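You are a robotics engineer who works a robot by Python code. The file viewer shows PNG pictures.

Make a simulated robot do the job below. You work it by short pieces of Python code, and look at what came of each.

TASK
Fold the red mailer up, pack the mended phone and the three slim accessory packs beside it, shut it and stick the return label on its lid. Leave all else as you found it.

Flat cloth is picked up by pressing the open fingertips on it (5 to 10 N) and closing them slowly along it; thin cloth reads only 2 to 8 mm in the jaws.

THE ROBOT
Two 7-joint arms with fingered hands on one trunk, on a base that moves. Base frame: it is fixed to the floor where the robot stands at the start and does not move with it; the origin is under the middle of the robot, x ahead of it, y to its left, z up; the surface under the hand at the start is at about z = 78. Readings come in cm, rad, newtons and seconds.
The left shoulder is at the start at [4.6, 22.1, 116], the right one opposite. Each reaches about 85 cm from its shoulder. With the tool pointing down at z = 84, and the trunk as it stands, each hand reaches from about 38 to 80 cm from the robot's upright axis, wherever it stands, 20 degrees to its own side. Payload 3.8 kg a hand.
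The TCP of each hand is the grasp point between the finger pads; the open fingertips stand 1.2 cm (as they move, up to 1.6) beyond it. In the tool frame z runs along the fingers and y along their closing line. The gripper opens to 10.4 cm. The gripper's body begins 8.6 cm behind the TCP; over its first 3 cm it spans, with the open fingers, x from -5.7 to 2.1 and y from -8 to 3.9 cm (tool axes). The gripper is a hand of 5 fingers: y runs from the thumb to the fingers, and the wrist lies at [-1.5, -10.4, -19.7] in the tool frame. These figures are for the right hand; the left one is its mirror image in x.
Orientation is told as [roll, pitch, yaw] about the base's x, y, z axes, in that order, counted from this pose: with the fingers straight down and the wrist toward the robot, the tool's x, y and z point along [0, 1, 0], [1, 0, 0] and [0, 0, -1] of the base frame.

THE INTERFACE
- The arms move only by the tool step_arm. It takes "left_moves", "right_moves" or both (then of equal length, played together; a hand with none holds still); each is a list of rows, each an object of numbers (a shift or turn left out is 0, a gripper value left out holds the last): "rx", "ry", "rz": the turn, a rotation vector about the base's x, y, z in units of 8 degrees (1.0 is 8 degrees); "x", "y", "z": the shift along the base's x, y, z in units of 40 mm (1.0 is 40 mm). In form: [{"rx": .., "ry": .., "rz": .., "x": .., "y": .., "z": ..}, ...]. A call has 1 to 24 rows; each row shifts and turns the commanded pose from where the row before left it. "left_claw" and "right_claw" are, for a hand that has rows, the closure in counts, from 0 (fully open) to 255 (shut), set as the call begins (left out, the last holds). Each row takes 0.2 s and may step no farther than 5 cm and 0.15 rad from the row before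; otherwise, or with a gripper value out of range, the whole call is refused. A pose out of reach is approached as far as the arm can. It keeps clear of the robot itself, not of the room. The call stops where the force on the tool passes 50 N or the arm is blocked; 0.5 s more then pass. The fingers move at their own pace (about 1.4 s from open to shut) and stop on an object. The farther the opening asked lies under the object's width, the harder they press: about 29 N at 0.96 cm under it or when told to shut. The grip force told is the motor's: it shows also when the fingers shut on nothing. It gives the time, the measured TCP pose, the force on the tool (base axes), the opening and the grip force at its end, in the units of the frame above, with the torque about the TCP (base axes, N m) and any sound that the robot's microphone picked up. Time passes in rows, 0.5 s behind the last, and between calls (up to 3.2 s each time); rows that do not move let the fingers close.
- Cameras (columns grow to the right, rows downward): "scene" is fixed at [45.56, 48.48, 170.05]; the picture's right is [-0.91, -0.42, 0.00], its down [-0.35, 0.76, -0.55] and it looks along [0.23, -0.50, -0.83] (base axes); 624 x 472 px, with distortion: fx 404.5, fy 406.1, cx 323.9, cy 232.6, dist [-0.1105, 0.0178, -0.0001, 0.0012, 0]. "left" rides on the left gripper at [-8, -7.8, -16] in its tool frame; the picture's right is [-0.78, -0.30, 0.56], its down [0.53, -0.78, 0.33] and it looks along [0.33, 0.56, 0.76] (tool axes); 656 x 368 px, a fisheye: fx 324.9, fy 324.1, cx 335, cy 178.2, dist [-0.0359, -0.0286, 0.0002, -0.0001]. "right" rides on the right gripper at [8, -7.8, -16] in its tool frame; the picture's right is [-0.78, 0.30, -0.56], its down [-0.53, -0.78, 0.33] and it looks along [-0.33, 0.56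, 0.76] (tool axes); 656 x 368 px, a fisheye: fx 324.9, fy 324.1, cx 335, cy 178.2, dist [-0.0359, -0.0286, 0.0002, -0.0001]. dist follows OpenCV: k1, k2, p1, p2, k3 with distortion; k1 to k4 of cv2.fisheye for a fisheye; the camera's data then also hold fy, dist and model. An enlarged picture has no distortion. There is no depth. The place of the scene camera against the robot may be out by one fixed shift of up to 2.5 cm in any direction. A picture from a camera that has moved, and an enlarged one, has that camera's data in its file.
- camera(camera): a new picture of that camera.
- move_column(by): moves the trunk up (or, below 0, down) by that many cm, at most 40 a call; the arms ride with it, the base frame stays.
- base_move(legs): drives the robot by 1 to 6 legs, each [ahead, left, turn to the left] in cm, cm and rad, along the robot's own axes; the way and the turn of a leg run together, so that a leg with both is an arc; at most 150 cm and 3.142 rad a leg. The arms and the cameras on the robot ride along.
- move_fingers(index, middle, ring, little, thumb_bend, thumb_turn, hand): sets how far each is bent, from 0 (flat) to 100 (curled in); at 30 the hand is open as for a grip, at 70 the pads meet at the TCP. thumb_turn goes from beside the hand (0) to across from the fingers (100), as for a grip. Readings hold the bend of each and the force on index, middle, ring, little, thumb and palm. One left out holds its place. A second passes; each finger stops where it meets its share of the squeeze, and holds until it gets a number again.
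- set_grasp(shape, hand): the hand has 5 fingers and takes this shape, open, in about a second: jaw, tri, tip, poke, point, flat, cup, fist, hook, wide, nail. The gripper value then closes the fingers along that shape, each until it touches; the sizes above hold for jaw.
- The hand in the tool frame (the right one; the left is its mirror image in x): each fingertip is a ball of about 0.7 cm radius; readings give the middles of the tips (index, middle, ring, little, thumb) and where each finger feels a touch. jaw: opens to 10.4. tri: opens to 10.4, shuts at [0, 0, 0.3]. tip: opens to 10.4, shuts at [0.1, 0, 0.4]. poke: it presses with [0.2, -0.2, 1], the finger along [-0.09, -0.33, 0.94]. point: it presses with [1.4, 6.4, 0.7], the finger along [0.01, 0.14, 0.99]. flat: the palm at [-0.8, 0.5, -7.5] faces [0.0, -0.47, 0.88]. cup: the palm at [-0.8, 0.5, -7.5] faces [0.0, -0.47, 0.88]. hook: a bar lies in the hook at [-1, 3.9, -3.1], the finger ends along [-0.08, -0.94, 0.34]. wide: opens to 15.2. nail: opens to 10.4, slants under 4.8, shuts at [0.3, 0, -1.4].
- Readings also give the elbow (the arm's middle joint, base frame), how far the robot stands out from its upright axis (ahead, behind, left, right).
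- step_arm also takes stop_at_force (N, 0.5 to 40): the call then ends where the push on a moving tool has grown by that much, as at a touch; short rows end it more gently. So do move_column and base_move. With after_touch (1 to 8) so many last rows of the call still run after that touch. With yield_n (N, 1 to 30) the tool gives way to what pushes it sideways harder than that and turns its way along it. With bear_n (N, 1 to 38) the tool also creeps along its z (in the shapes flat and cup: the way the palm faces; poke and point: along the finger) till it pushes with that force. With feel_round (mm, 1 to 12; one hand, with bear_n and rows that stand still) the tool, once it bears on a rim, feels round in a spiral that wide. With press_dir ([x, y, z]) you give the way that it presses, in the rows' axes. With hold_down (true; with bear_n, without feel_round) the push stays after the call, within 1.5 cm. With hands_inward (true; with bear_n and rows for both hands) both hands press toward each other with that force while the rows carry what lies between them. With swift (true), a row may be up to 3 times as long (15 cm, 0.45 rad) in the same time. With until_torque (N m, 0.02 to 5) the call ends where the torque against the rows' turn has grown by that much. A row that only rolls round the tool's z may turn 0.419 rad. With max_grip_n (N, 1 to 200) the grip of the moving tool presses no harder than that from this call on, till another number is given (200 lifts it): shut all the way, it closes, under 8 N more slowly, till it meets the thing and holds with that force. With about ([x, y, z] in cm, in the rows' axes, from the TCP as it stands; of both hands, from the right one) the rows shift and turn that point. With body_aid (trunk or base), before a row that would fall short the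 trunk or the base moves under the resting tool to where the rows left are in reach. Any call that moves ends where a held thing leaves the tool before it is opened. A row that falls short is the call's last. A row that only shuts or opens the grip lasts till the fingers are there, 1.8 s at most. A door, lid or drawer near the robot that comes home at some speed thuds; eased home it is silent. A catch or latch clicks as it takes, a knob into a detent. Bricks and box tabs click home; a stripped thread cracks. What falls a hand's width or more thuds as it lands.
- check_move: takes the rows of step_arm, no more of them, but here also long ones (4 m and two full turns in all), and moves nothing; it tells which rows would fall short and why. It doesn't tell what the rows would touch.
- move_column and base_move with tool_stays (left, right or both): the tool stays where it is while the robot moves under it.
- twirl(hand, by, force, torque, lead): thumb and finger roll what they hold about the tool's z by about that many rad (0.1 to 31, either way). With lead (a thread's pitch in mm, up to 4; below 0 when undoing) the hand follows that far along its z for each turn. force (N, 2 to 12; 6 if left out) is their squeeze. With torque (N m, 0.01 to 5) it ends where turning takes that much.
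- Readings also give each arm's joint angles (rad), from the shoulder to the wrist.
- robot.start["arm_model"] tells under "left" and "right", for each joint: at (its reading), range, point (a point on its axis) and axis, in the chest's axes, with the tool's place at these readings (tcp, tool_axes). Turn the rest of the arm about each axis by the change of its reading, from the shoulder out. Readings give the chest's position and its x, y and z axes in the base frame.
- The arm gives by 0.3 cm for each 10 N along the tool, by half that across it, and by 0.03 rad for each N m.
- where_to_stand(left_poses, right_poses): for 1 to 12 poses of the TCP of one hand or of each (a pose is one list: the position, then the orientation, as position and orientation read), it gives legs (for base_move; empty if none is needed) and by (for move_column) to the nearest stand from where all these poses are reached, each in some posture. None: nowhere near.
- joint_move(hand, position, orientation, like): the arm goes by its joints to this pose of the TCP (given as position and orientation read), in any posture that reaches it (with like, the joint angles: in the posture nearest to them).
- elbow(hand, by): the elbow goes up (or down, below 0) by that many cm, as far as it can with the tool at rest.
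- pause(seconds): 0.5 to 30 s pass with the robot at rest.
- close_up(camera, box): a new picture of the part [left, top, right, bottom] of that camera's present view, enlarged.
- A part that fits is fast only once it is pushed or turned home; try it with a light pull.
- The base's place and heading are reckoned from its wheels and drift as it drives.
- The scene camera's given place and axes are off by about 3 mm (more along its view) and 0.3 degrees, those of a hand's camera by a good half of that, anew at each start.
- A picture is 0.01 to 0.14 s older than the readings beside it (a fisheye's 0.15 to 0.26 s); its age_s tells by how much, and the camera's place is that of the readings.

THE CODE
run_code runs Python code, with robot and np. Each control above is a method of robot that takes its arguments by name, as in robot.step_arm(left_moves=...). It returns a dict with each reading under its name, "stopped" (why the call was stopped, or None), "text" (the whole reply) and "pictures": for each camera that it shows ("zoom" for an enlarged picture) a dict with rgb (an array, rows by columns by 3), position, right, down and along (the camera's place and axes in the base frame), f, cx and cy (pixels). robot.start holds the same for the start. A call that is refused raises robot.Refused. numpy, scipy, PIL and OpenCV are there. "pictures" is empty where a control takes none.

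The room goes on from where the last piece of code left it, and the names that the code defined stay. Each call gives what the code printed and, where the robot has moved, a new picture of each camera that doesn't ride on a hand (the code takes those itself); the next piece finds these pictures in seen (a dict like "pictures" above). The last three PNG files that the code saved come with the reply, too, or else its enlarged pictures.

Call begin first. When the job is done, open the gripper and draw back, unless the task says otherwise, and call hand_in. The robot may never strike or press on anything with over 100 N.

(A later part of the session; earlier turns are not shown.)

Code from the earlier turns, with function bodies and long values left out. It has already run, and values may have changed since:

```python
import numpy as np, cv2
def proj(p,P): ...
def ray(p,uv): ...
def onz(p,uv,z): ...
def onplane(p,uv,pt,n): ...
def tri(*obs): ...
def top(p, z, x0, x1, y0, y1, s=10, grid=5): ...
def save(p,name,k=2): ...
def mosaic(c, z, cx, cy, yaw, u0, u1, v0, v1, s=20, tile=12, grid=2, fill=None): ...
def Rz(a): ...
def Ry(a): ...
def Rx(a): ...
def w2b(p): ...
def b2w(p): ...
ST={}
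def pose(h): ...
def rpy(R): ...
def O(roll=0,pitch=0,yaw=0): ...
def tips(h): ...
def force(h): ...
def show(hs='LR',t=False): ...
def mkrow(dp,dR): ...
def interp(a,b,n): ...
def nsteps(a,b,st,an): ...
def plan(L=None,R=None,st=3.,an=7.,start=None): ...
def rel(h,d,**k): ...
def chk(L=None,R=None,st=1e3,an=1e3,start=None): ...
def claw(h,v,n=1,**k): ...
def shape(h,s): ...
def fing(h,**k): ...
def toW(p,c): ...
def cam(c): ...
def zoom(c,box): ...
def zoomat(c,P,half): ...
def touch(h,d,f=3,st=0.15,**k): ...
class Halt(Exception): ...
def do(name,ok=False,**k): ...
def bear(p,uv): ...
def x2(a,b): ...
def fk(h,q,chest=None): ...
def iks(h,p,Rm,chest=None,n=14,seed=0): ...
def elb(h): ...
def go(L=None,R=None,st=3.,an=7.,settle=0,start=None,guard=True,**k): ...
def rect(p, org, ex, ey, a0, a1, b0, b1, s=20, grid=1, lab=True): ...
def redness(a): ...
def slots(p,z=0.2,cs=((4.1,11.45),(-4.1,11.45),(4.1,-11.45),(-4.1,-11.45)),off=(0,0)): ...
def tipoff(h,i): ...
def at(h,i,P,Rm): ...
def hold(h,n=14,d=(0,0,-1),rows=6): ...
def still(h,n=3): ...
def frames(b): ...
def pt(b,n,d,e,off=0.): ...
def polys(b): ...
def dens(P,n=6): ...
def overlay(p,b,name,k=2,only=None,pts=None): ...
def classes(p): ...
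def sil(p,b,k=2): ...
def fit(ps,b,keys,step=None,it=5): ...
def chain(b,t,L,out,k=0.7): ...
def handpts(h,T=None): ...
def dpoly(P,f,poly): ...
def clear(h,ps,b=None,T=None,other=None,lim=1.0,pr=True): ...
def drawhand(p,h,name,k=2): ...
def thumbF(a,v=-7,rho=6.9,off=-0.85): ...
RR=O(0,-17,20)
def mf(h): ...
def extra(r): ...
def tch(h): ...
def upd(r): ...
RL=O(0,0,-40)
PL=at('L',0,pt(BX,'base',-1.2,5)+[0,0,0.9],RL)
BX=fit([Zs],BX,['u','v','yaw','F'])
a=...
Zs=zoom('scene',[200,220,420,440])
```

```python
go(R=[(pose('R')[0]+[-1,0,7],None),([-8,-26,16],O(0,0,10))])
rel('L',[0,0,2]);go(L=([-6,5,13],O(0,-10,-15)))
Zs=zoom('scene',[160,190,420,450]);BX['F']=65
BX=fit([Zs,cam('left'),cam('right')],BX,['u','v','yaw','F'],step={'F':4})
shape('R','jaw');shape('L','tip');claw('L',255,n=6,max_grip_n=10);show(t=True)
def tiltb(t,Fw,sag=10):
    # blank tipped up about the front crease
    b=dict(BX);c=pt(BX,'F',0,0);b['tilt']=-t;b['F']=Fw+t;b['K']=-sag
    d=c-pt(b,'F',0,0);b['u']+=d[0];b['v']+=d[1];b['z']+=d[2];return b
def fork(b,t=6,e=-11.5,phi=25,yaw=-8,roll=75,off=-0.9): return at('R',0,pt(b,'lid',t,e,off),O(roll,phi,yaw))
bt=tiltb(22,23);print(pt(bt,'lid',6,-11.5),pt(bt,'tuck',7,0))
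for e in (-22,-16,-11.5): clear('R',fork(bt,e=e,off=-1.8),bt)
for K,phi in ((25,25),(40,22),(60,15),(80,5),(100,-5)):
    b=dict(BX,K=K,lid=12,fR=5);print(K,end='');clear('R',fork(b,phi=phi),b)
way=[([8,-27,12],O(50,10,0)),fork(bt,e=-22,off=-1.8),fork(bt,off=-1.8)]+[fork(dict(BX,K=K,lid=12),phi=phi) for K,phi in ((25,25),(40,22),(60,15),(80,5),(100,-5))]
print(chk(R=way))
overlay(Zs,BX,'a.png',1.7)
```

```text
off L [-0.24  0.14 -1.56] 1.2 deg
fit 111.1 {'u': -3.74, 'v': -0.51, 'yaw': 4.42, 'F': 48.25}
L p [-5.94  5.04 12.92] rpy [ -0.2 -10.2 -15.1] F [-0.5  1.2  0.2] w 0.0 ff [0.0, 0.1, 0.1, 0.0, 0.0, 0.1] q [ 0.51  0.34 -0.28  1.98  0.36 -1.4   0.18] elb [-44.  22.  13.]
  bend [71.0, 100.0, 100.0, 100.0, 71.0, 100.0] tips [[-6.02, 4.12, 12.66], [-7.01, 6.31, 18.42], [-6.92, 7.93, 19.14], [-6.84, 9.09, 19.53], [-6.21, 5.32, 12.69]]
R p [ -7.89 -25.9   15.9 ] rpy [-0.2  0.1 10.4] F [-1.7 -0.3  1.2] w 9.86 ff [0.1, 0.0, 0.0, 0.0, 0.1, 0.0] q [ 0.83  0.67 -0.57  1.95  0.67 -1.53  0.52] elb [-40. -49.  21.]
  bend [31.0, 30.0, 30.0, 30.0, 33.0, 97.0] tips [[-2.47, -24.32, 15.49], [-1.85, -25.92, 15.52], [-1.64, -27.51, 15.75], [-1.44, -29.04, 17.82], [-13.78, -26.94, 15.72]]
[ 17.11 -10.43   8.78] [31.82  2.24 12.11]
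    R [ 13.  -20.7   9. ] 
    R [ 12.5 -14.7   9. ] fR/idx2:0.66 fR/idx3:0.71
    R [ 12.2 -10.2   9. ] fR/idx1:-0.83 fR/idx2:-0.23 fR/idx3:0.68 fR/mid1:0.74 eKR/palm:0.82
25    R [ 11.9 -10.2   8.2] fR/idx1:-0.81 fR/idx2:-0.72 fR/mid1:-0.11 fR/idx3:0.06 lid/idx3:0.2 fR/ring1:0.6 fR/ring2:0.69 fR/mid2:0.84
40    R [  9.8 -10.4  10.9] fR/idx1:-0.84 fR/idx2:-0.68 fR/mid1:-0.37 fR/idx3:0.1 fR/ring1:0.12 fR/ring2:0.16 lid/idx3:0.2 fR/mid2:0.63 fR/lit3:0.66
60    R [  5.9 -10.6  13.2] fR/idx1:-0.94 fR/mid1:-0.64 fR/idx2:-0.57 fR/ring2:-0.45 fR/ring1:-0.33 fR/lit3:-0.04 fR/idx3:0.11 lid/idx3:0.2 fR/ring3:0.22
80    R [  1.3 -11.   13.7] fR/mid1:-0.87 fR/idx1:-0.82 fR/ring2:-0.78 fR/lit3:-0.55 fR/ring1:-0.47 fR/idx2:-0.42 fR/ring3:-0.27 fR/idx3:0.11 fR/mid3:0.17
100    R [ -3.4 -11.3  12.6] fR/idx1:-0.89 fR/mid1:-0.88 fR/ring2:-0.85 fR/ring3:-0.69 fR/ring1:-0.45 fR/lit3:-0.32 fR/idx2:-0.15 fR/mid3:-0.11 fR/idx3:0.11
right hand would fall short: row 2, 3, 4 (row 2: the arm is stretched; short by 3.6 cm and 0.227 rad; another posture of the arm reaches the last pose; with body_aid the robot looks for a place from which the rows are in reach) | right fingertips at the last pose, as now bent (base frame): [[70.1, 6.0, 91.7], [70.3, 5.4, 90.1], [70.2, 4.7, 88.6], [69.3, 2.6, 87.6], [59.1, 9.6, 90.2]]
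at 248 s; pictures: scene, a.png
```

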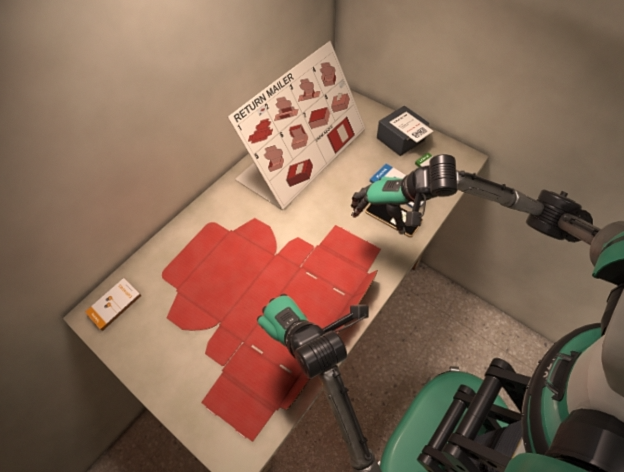

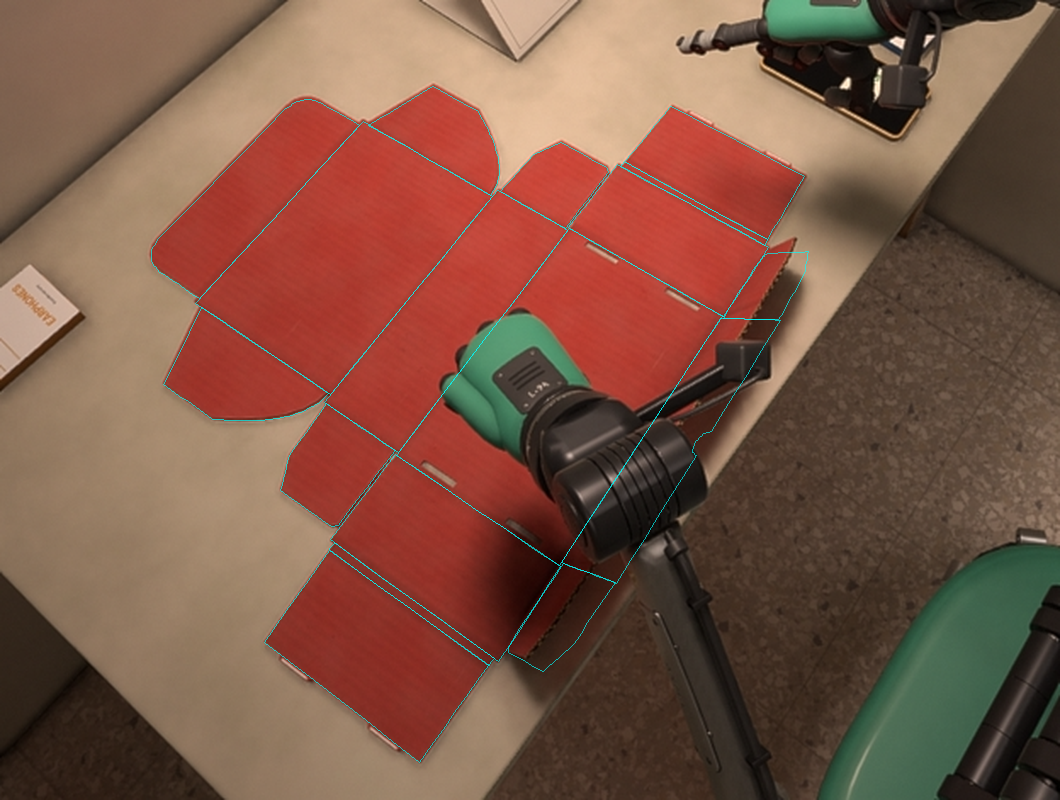

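```python
do('base_move',legs=[[6.5,0,0]]);show();print(ST['robot x, y, heading'])
BX['F']=65
Lq=cam('left');Rq=cam('right')
def slots2(p):
    cs=[pt(BX,'base',a,b)[:2] for a,b in ((4.1,11.45),(-4.1,11.45),(4.1,-11.45),(-4.1,-11.45))]
    return slots(p,0.15,cs)-np.array(cs)
print(slots2(Lq),slots2(Rq))
def fork(b,t=6.5,s=2.8,phi=25,yaw=0,roll=75,off=-0.85): return at('R',0,pt(b,'fR',s,t,off),O(roll,phi,yaw))
bt=tiltb(20,25)
for s in (8.5,5,2.8): clear('R',fork(bt,s=s,off=-1.8),bt)
for K,phi in ((15,30),(40,25),(60,15),(80,5),(100,-10),(122,-25)):
    b=dict(BX,K=K,lid=19,fR=14);print(K,end='');clear('R',fork(b,phi=phi),b)
way=[([8,-27,12],O(50,10,0)),fork(bt,s=8.5,off=-1.8),fork(bt,off=-1.8)]+[fork(dict(BX,K=K,lid=19,fR=14),phi=phi) for K,phi in ((15,30),(40,25),(60,15),(80,5),(100,-10),(122,-25))]
print(chk(R=way))
def groove(b,v=4,pitch=-8,up=0.):
    Rm=O(0,pitch,BX['yaw']);g=(tipoff('L',0)+tipoff('L',4))/2+[0,0,0.4]
    return (pt(b,'F',7.65,v)+[0,0,up]-Rm@g,Rm)
print(ST['left_fingertips'])
print(chk(L=[groove(BX,up=2),groove(bt)]))
overlay(Lq,BX,'a.png')
```

```text
L p [ 0.62  4.97 12.94] rpy [ -0.2 -10.2 -15.1] F [ 0.5  0.2 -0.1] w 0.0 ff [0.0, 0.1, 0.0, 0.0, 0.0, 0.0] q [ 0.51  0.34 -0.28  1.98  0.36 -1.4   0.18] elb [-38.  22.  13.]
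R p [ -1.24 -25.87  15.88] rpy [-0.1  0.1 10.4] F [ 0.5  0.1 -0.6] w 9.86 ff [0.0, 0.0, 0.0, 0.0, 0.0, 0.1] q [ 0.83  0.67 -0.57  1.95  0.67 -1.53  0.52] elb [-34. -48.  21.]
[14.62, 20.62, -0.218]
[[ 0.04 -0.1 ]
 [  nan   nan]
 [ 0.04 -0.07]
 [ 0.04 -0.09]] [[0.37 0.08]
 [ nan  nan]
 [0.13 0.02]
 [0.11 0.  ]]
    R [ 13.5 -18.9   8.1] 
    R [ 13.3 -15.4   8.1] fR/idx2:0.63 fR/idx3:0.72
    R [ 13.1 -13.2   8.1] fR/idx1:-0.11 fR/idx2:-0.04 fR/idx3:0.72
15    R [ 12.9 -13.3   8. ] fR/idx3:0.02 fR/idx1:0.28 fR/idx2:0.29
40    R [  9.1 -13.6  12.5] fR/idx3:0.02 fR/idx2:0.51 fR/idx1:0.52 fR/mid3:0.57 fR/ring3:0.74
60    R [  4.8 -13.9  14.1] fR/idx3:0.02 fR/ring3:0.22 fR/mid3:0.29 fR/idx2:0.57 fR/idx1:0.64 fR/ring2:0.64
80    R [ -0.1 -14.3  14.1] fR/ring3:-0.3 fR/idx3:0.02 fR/mid3:0.02 fR/ring2:0.26 fR/idx2:0.64 fR/idx1:0.8
100    R [ -4.7 -14.7  12. ] fR/ring3:-0.54 fR/mid3:-0.11 fR/idx3:0.02 fR/ring2:0.11 fR/idx2:0.69 fR/idx1:0.92 fR/mid2:0.94
122    R [ -8.8 -15.    8. ] fR/ring3:-0.81 eFR/th2:-0.67 eFR/th3:-0.43 fR/mid3:-0.28 fR/ring2:-0.07 fR/idx3:0.02 eFR/th1:0.48 fR/idx2:0.76 fR/mid2:0.81
every row is in reach | right fingertips at the last pose, as now bent (base frame): [[63.4, 4.4, 89.0], [64.2, 3.8, 87.6], [64.7, 2.9, 86.3], [64.4, 0.6, 85.3], [53.2, 6.3, 83.6]]
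[[-0.32, -0.33, 0.19], [0.9, -0.17, -5.96], [2.51, -0.28, -6.63], [3.73, -0.59, -7.1], [0.75, 0.01, -0.02]]
every row is in reach | left fingertips at the last pose, as now bent (base frame): [[52.4, 23.7, 81.7], [51.8, 25.0, 87.8], [51.7, 26.6, 88.4], [51.6, 27.8, 88.9], [52.8, 24.6, 81.9]]
at 250 s; pictures: scene, a.png
```

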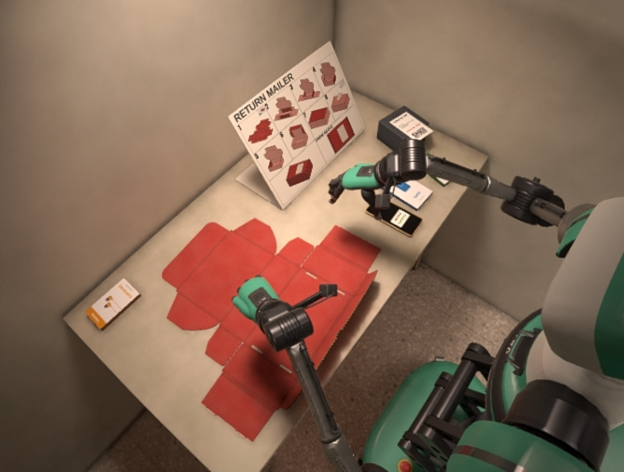

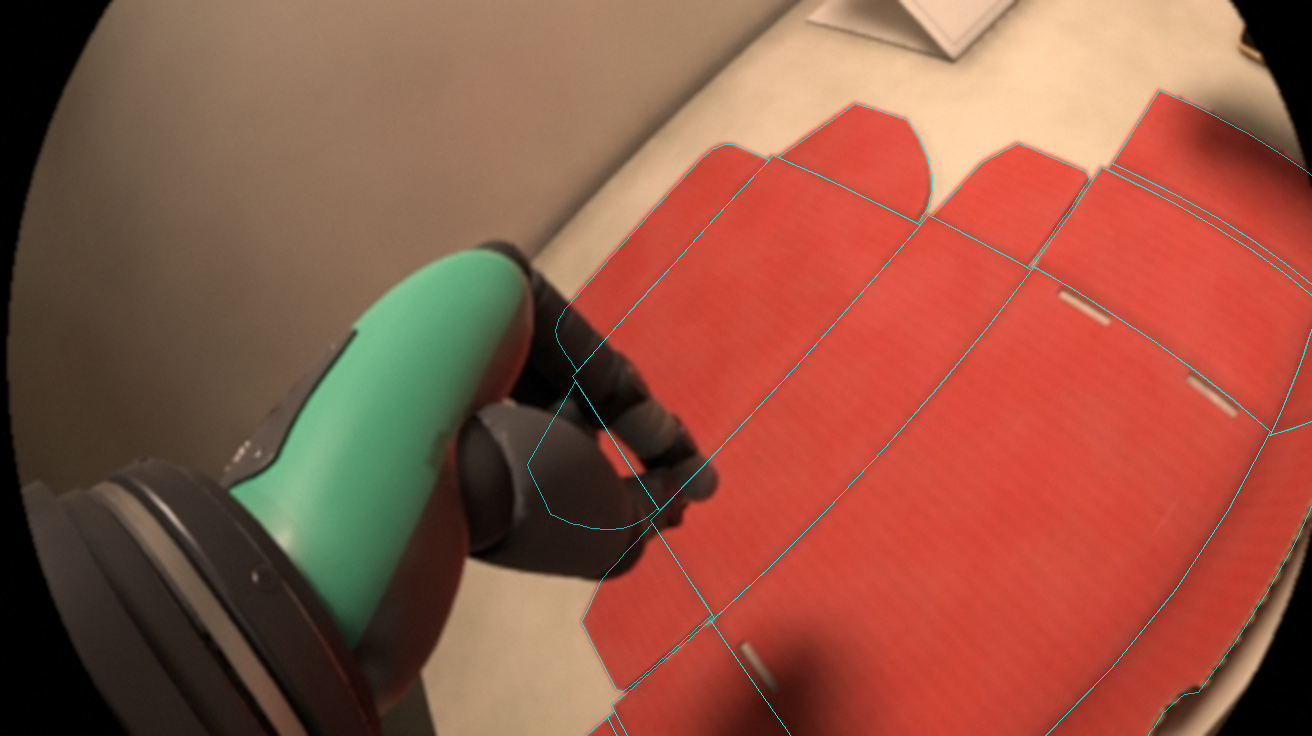

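```python
shape('L','jaw');claw('L',250,n=6);still('L',3);print(ST['left_fingertips'],ST['left_gripper_width'])
def groove(b,v=4,pitch=-8,up=0.):
    Rm=O(0,pitch,BX['yaw']);g=(tipoff('L',0)+tipoff('L',4))/2+[0,0,0.4]
    return (pt(b,'F',7.65,v)+[0,0,up]-Rm@g,Rm)
go(R=[([8,-27,13],O(50,10,0)),fork(bt,s=9.5,off=-1.8)]);show('R')
go(L=[groove(BX,up=5),groove(BX,up=1.2)]);show('L',True)
overlay(cam('left'),BX,'a.png')
touch('L',[0,0,-1.6],1.5,0.1);still('L');print(mf('L'),tch('L'));show('L',True)
save(zoomat('left',pose('L')[0],5),'b.png',1.3)
```

```text
[[-0.57, 0.81, 0.45], [1.09, 0.78, 0.36], [2.69, 0.87, 0.09], [4.22, 1.08, -1.23], [-0.05, -0.9, 0.44]] 0.09
R p [ 13.51 -19.8    8.1 ] rpy [74.9 25.   0. ] F [-0.5  0.1  0.3] w 9.86 ff [0.1, 0.1, 0.0, 0.0, 0.0, 0.1] q [ 1.02  0.18 -0.15  0.59  1.34 -1.11  0.35] elb [-27. -37.  22.]
L p [-15.16   3.01   9.2 ] rpy [ 0.2 -8.3  4.3] F [-0.6 -0.4 -0.8] w 0.09 ff [0.0, 0.0, 0.0, 0.1, 0.0, 0.0] q [ 0.08  0.36 -0.48  2.46 -0.18 -1.61  0.63] elb [-50.  21.  10.]
  bend [70.0, 69.0, 69.0, 69.0, 70.0, 100.0] tips [[-14.26, 2.51, 8.87], [-14.42, 4.16, 8.96], [-14.49, 5.76, 9.25], [-14.59, 7.28, 10.59], [-15.98, 2.9, 8.64]]
[-0.69 -0.22  0.3 ] [(4, [-15.3, 2.9, 7.1])]
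L p [-15.14   3.01   7.51] rpy [ 0.2 -8.3  4.2] F [ 0.  -0.2  0.5] w 0.28 ff [0.1, 0.0, 0.0, 0.1, 0.7, 0.1] q [ 0.04  0.38 -0.48  2.44 -0.19 -1.55  0.65] elb [-51.  22.  10.]
  bend [70.0, 69.0, 69.0, 69.0, 69.0, 100.0] tips [[-14.23, 2.51, 7.18], [-14.4, 4.16, 7.27], [-14.47, 5.76, 7.56], [-14.56, 7.28, 8.9], [-15.89, 2.94, 7.11]]
at 269 s; pictures: scene, a.png, b.png
```

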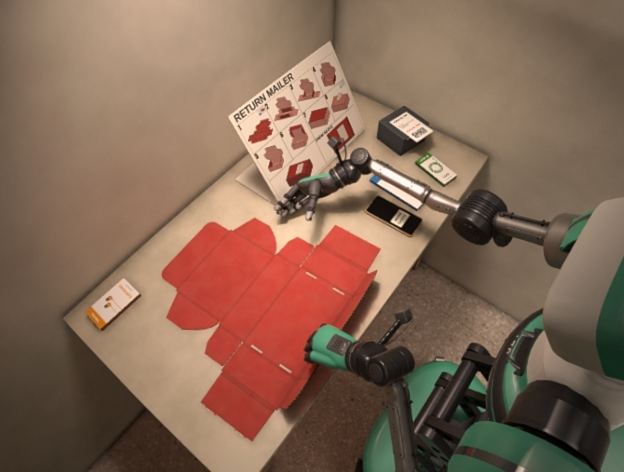

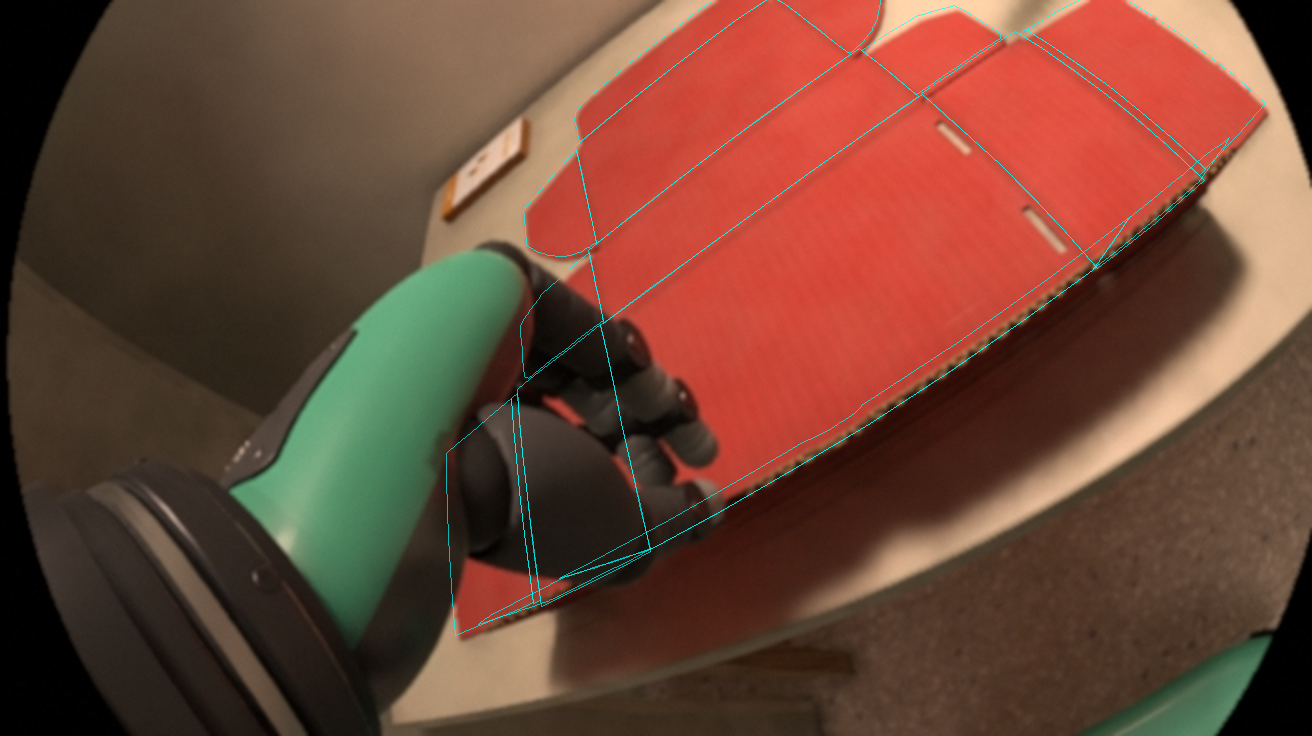

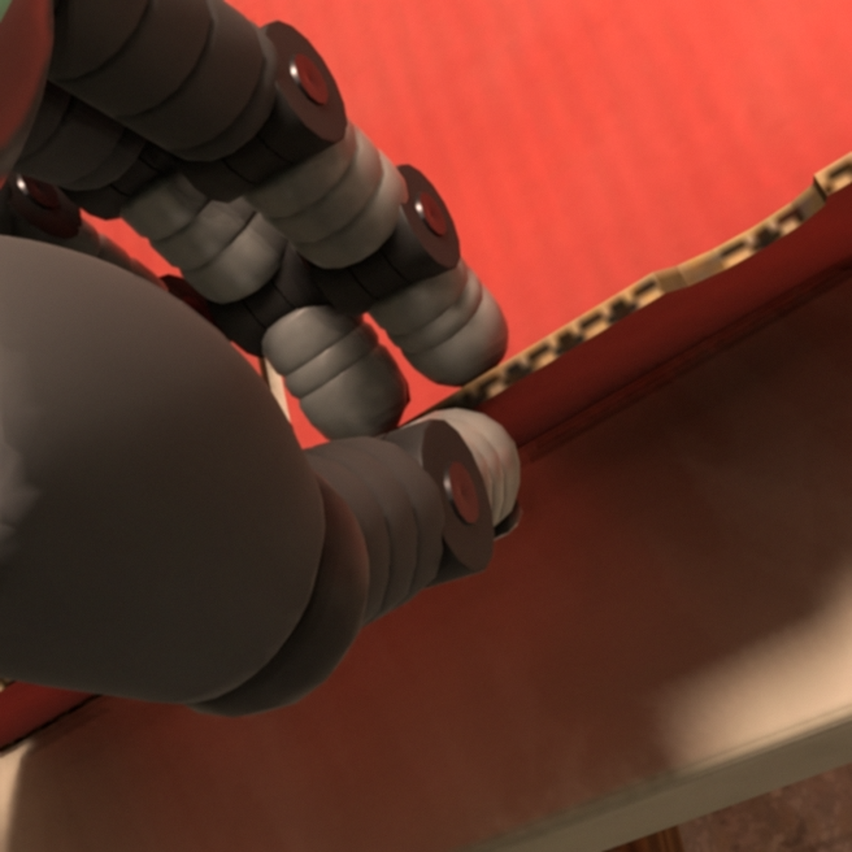

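```python
for a in (58,50,42,35):
    go(L=groove(dict(BX,F=a),up=-0.45),st=0.4,settle=3,stop_at_force=10);print(a,mf('L'),tch('L'),ST['left_finger forces'])
Zs=zoom('scene',[140,160,420,450])
bt=tiltb(12,33);bt=fit([Zs],bt,['u','z','tilt','K','lid'],step={'K':3,'lid':3})
overlay(Zs,bt,'a.png',1.7);overlay(cam('right'),bt,'b.png');overlay(cam('left'),bt,'c.png')
```

```text
58 [-0.28  0.17  1.01] [(0, [-15.6, 2.3, 6.1]), (1, [-15.7, 4.1, 6.0]), (4, [-16.1, 2.9, 6.5])] [0.5, 0.5, 0.1, 0.1, 0.8, 0.1]
50 [ 0.34 -0.23  0.64] [(0, [-16.5, 2.2, 5.8]), (1, [-16.7, 3.8, 5.8]), (4, [-17.1, 2.6, 6.1])] [0.9, 1.2, 0.0, 0.0, 1.1, 0.0]
42 [-1.6  -0.53  3.11] [(1, [-17.2, 4.0, 4.6]), (4, [-18.0, 2.7, 5.2])] [0.1, 4.1, 0.1, 0.1, 2.5, 0.0]
35 [-0.82 -0.41  2.61] [(1, [-17.5, 4.4, 3.7]), (4, [-18.4, 2.9, 4.1])] [0.1, 3.2, 0.1, 0.1, 2.6, 0.0]
fit 61.3 {'u': np.float64(-3.91), 'z': np.float64(-0.28), 'tilt': -9.88, 'K': -10, 'lid': 0.0}
at 275 s; pictures: scene, a.png, b.png, c.png
```

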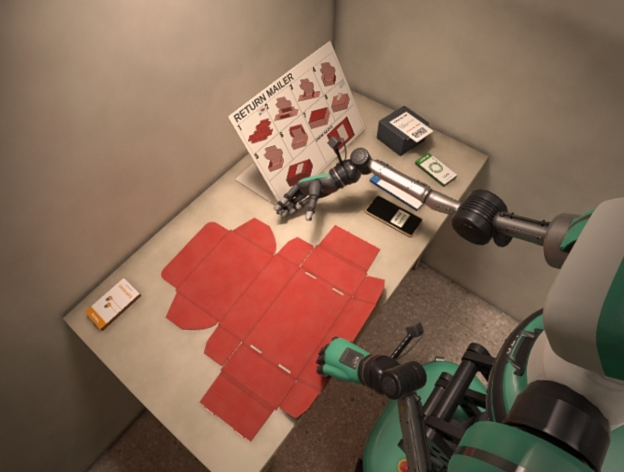

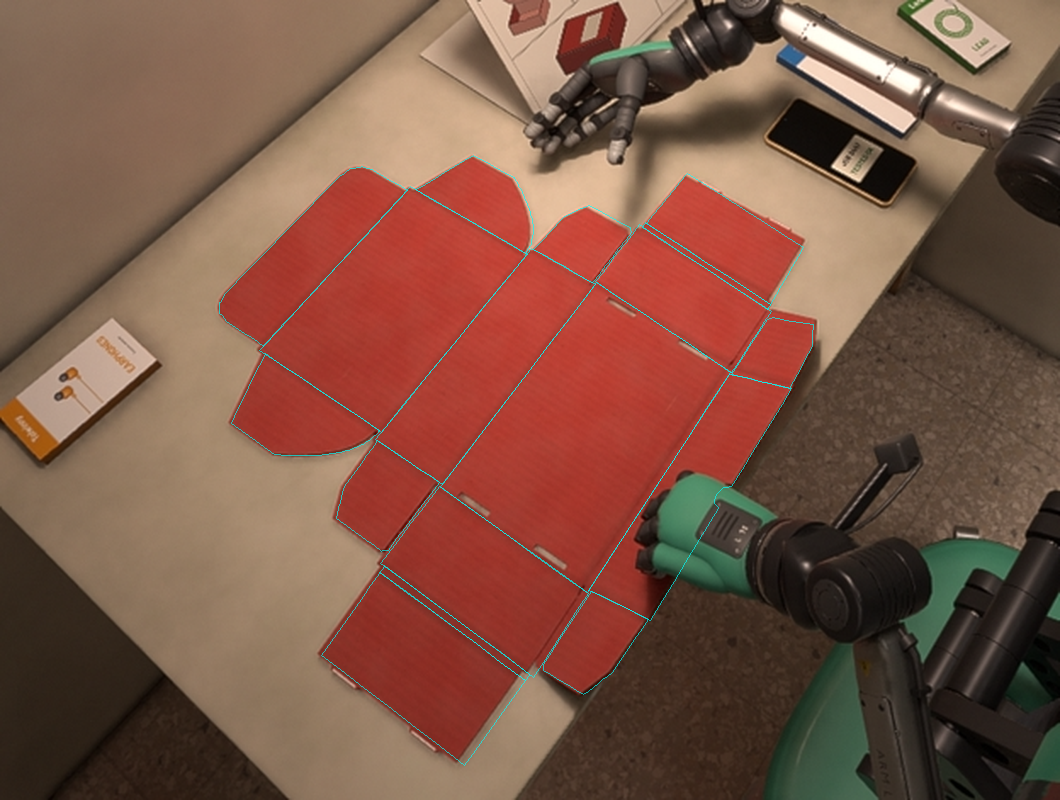

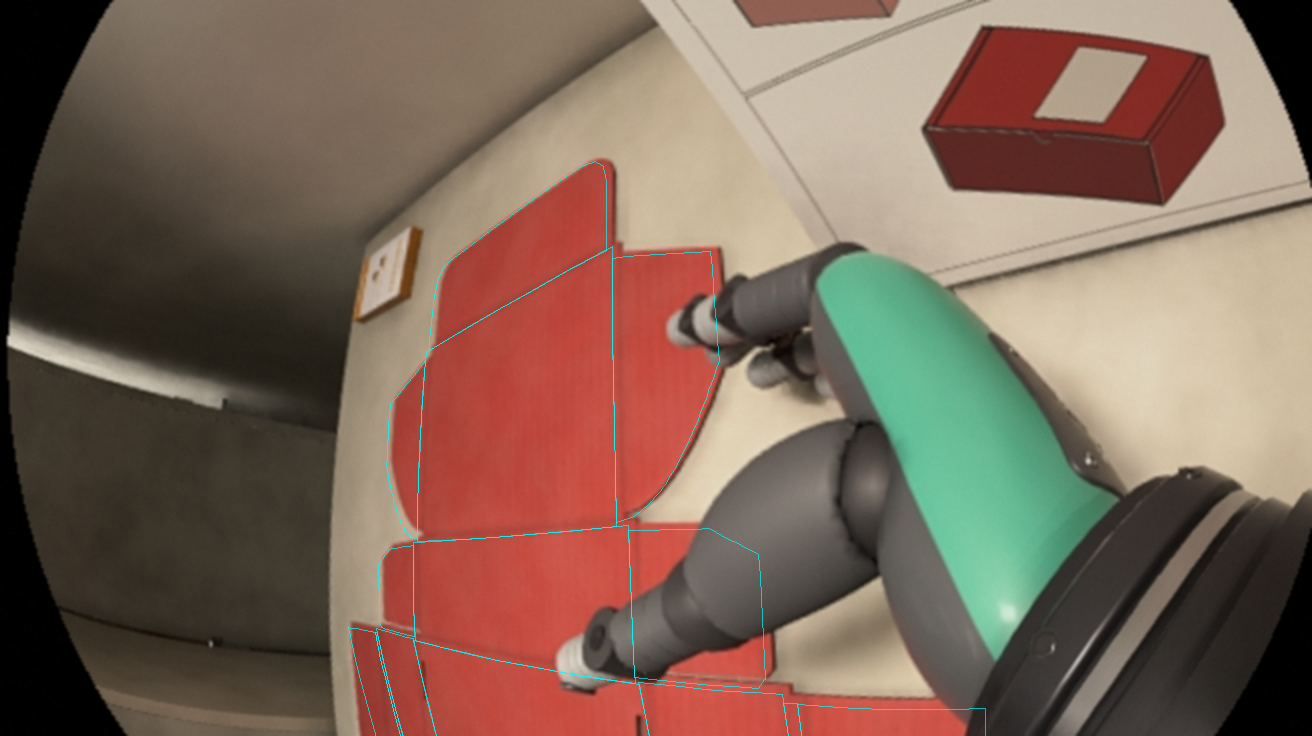

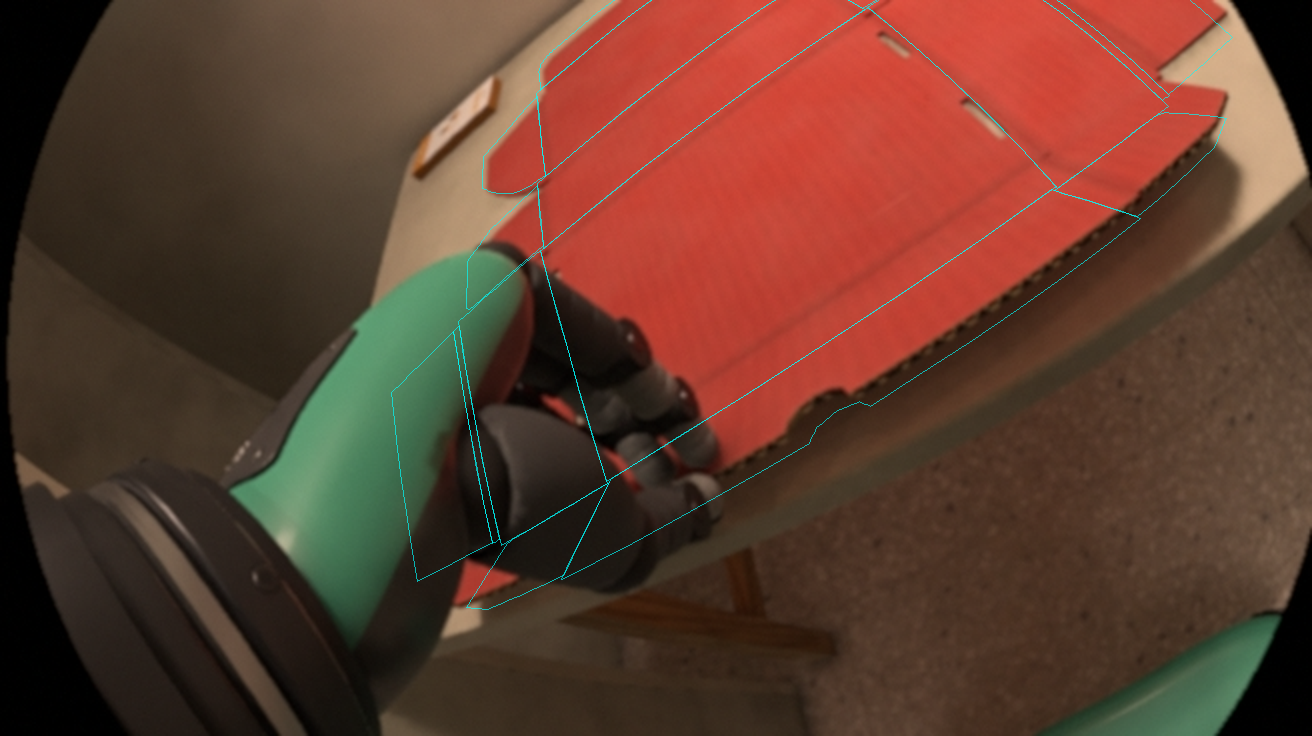

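```python
def fit(ps,b,keys,step=None,it=5,tf=None):
    C=[classes(p) for p in ps];b=dict(b);tf=tf or (lambda x:x)
    def cost(b):
        c=0;b=tf(b)
        for p,(red,bg) in zip(ps,C):
            m=sil(p,b);c+=((1-m)[red].sum()+m[bg].sum())/(p['f']/np.linalg.norm(p['position']-[b['u'],b['v'],4]))**2
        return c
    S={k:(1. if k in ('u','v','z') else 2. if k in('yaw','tilt','rollb') else 10.) for k in keys}
    if step: S.update(step)
    c=cost(b)
    for i in range(it):
        for rep in range(3):
            imp=False
            for k in keys:
                for sg in (1,-1):
                    mv=False
                    while True:
                        t=dict(b);t[k]+=sg*S[k];ct=cost(t)
                        if ct<c-1e-3: b,c,imp,mv=t,ct,True,True
                        else: break
                    if mv: break
            if not imp: break
        S={k:v/2 for k,v in S.items()}
    print('fit',round(float(c),1),{k:round(float(b[k]),2) for k in keys});return tf(b)
def onfront(b):
    b=dict(b);b['z']=0.1+7.8*np.sin(np.radians(-b['tilt']));return b
Rq=cam('right');Lq=cam('left')
bt=fit([Zs,Rq],dict(BX,tilt=-3,K=-3,F=38),['u','v','yaw','tilt','K','lid','tuck'],step={'K':2,'lid':2,'tuck':4,'tilt':1},tf=onfront)
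overlay(Zs,bt,'a.png',1.7);overlay(Rq,bt,'b.png');print(pt(bt,'fR',6,6))
save(zoomat('right',pt(bt,'fR',3,3),12),'c.png',1.5)
```

```text
fit 187.0 {'u': -3.67, 'v': -0.32, 'yaw': 4.17, 'tilt': -1.75, 'K': -3.0, 'lid': 2.25, 'tuck': -2.0}
[ 18.95 -15.72   0.51]
at 275 s; pictures: a.png, b.png, c.png
```

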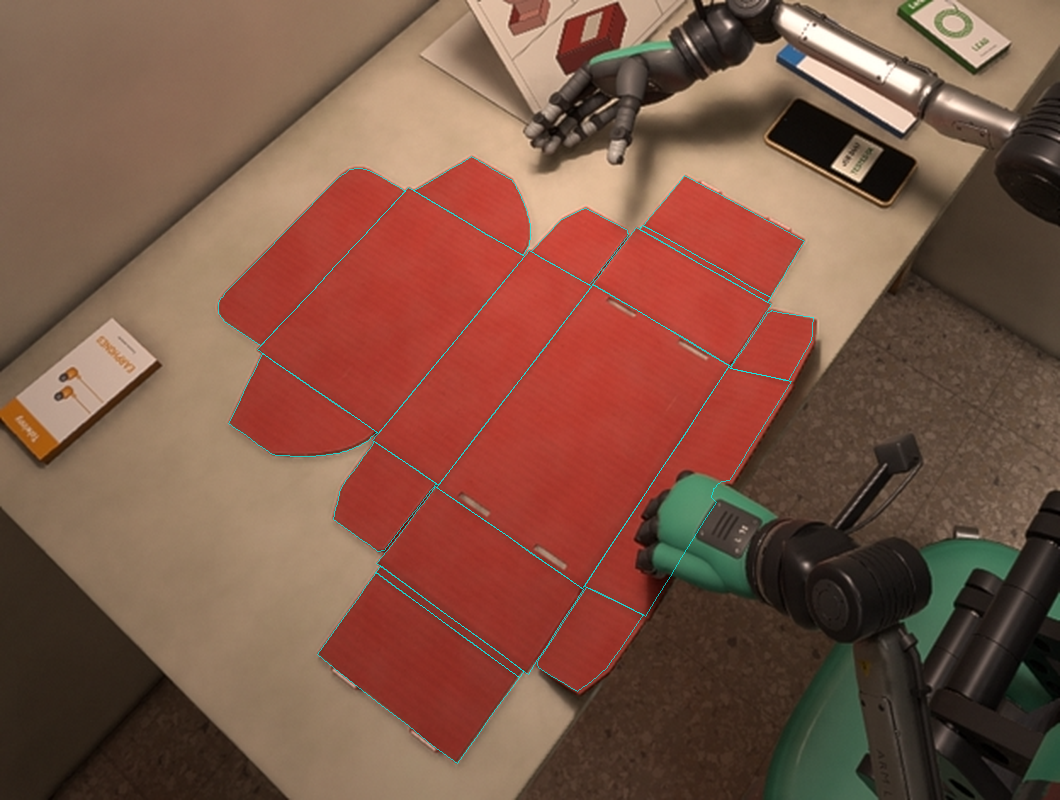

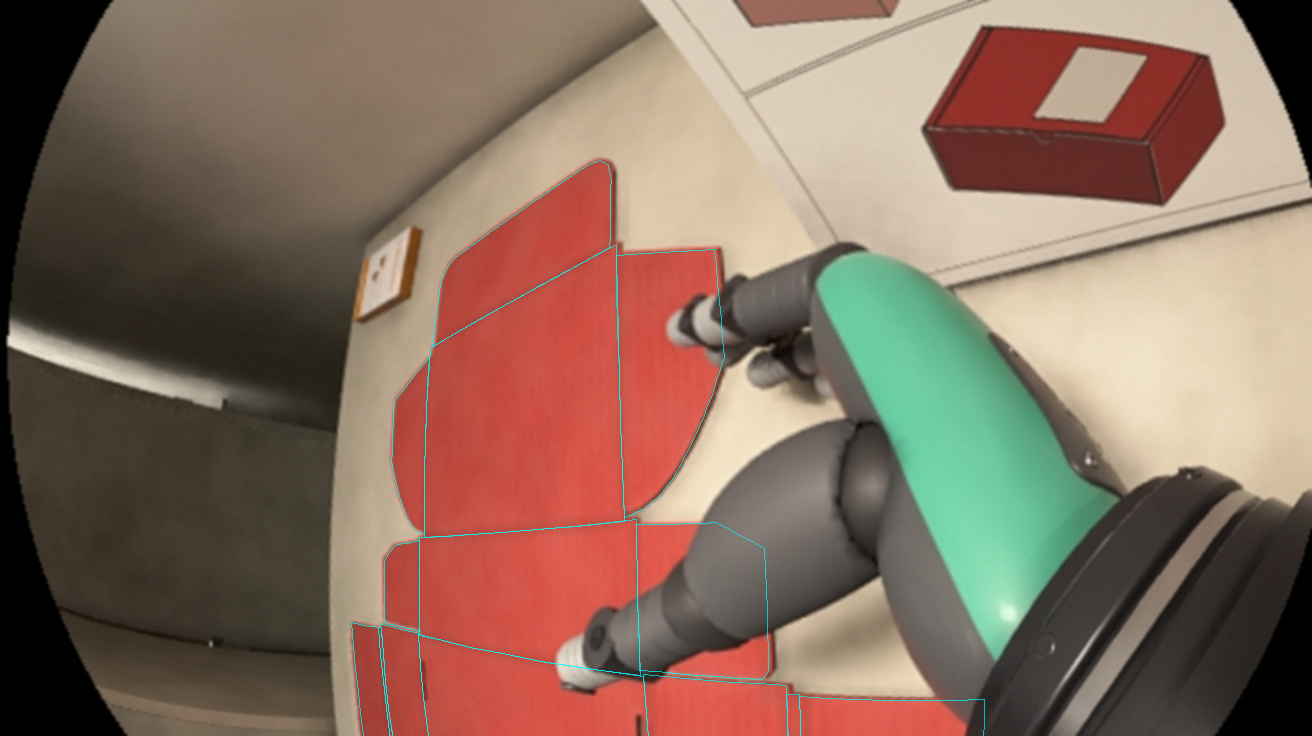

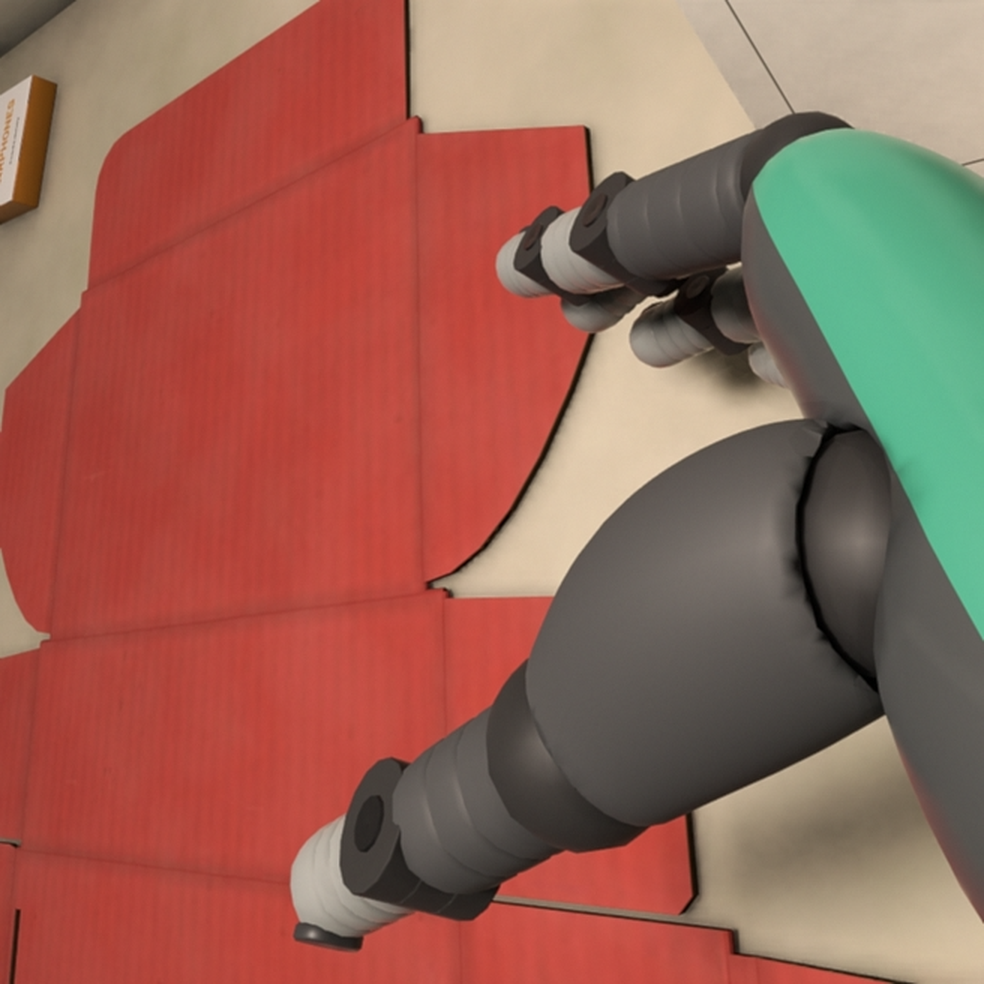

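```python
go(L=[groove(dict(BX,F=a),up=-0.6) for a in (42,48)],st=0.4,settle=2);print(mf('L'),tch('L'))
claw('L',200,n=4)
print(tips('L'))
Lq=cam('left');Zs=zoom('scene',[140,160,420,450])
BX['F']=55;overlay(Lq,BX,'a.png');save(zoomat('left',pose('L')[0],6),'b.png',1.3)
```

```text
[-0.38 -0.19  0.51] [(4, [-17.3, 2.8, 4.8])]
[[-15.34   2.29   5.39]
 [-15.3    3.96   5.51]
 [-15.43   5.56   5.75]
 [-15.66   7.08   7.03]
 [-19.03   2.59   5.18]]
at 278 s; pictures: scene, a.png, b.png
```

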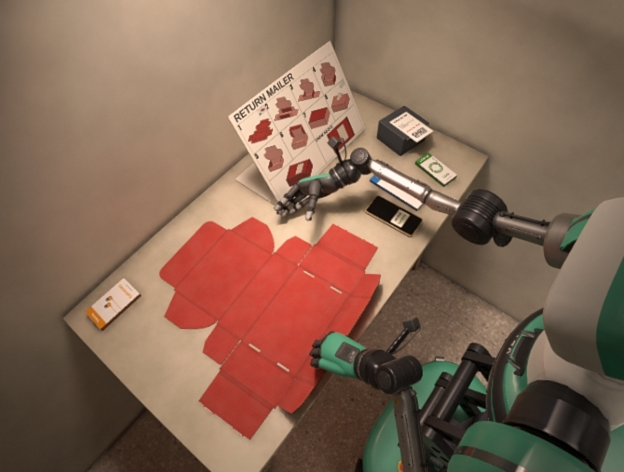

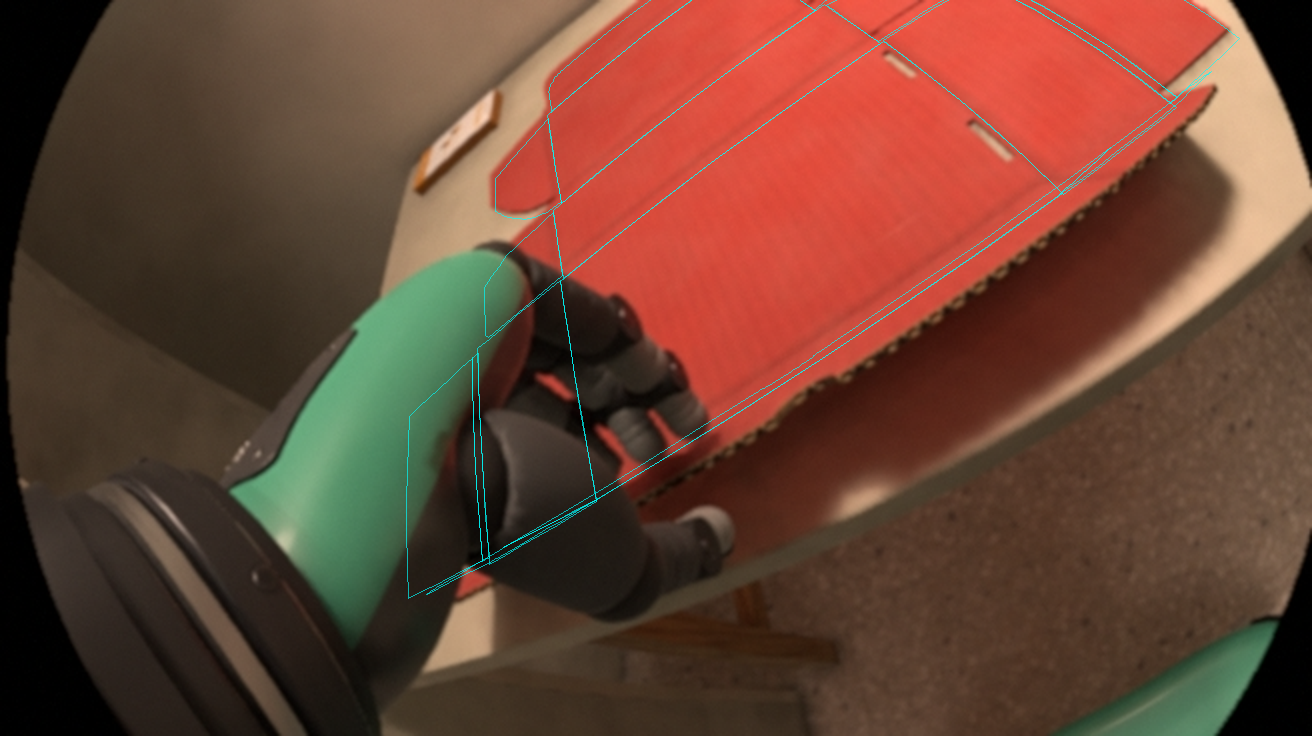

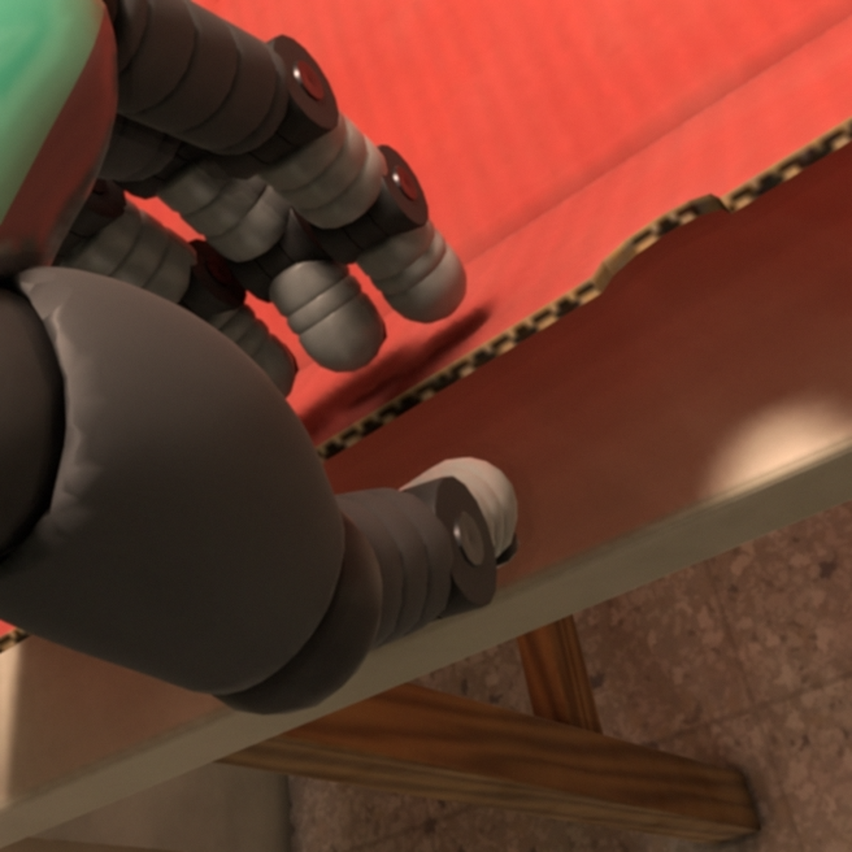

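```python
go(L=([-11,1,11],O(0,0,0)))
shape('L','poke');still('L',5)
go(R=(pose('R')[0]+[-2,-3,3],None))
do('base_move',legs=[[-5,0,0]])
Zs=zoom('scene',[140,160,420,450]);BX['F']=43
BX=fit([Zs],BX,['u','v','yaw','F'],step={'F':3})
RL=O(0,0,0)
P0=pt(BX,'base',-7.1,-1.5)
go(L=[at('L',0,P0+[0.8,0,8],RL),at('L',0,P0+[0.8,0,1.6],RL)])
touch('L',[0,0,-1.0],2,0.1);rel('L',[0,0,0.25]);show('L',True)
touch('L',[-6.5,0,0],5,0.4);show('L',True)
Zs=zoom('scene',[140,160,440,470]);BX['u']-=5.5
BX=fit([Zs],BX,['u','v','yaw']);overlay(Zs,BX,'a.png',1.7)
```

```text
fit 51.0 {'u': -2.99, 'v': -0.39, 'yaw': 4.42, 'F': 25.0}
[step_arm] stopped in row 10 (left hand): touch
L p [-9.39 -2.27  1.67] rpy [0.1 0.1 0. ] F [ 0.5 -0.9 -0.3] w 0.0 ff [0.0, 0.1, 0.0, 0.0, 0.0, 0.0] q [ 0.43  0.23 -0.57  1.86 -0.   -1.45  0.61] elb [-45.  18.  11.]
  bend [70.0, 93.0, 95.0, 96.0, 100.0, 100.0] tips [[-9.33, -2.46, 1.39], [-9.78, -1.37, 6.35], [-10.05, 0.27, 7.17], [-10.31, 1.45, 7.84], [-9.8, -2.9, 5.82]]
L p [-15.67  -2.25   1.7 ] rpy [ 0.1 -0.1  0. ] F [ 0.5 -0.3  1.2] w 0.0 ff [1.7, 0.0, 0.0, 0.0, 0.1, 0.0] q [ 0.26  0.29 -0.6   2.08 -0.07 -1.51  0.66] elb [-50.  20.  10.]
  bend [70.0, 93.0, 95.0, 96.0, 100.0, 100.0] tips [[-15.61, -2.43, 1.42], [-16.07, -1.35, 6.38], [-16.34, 0.29, 7.2], [-16.6, 1.47, 7.87], [-16.09, -2.88, 5.85]]
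fit 46.8 {'u': -7.55, 'v': -0.64, 'yaw': 2.92}
at 295 s; pictures: scene, a.png
```

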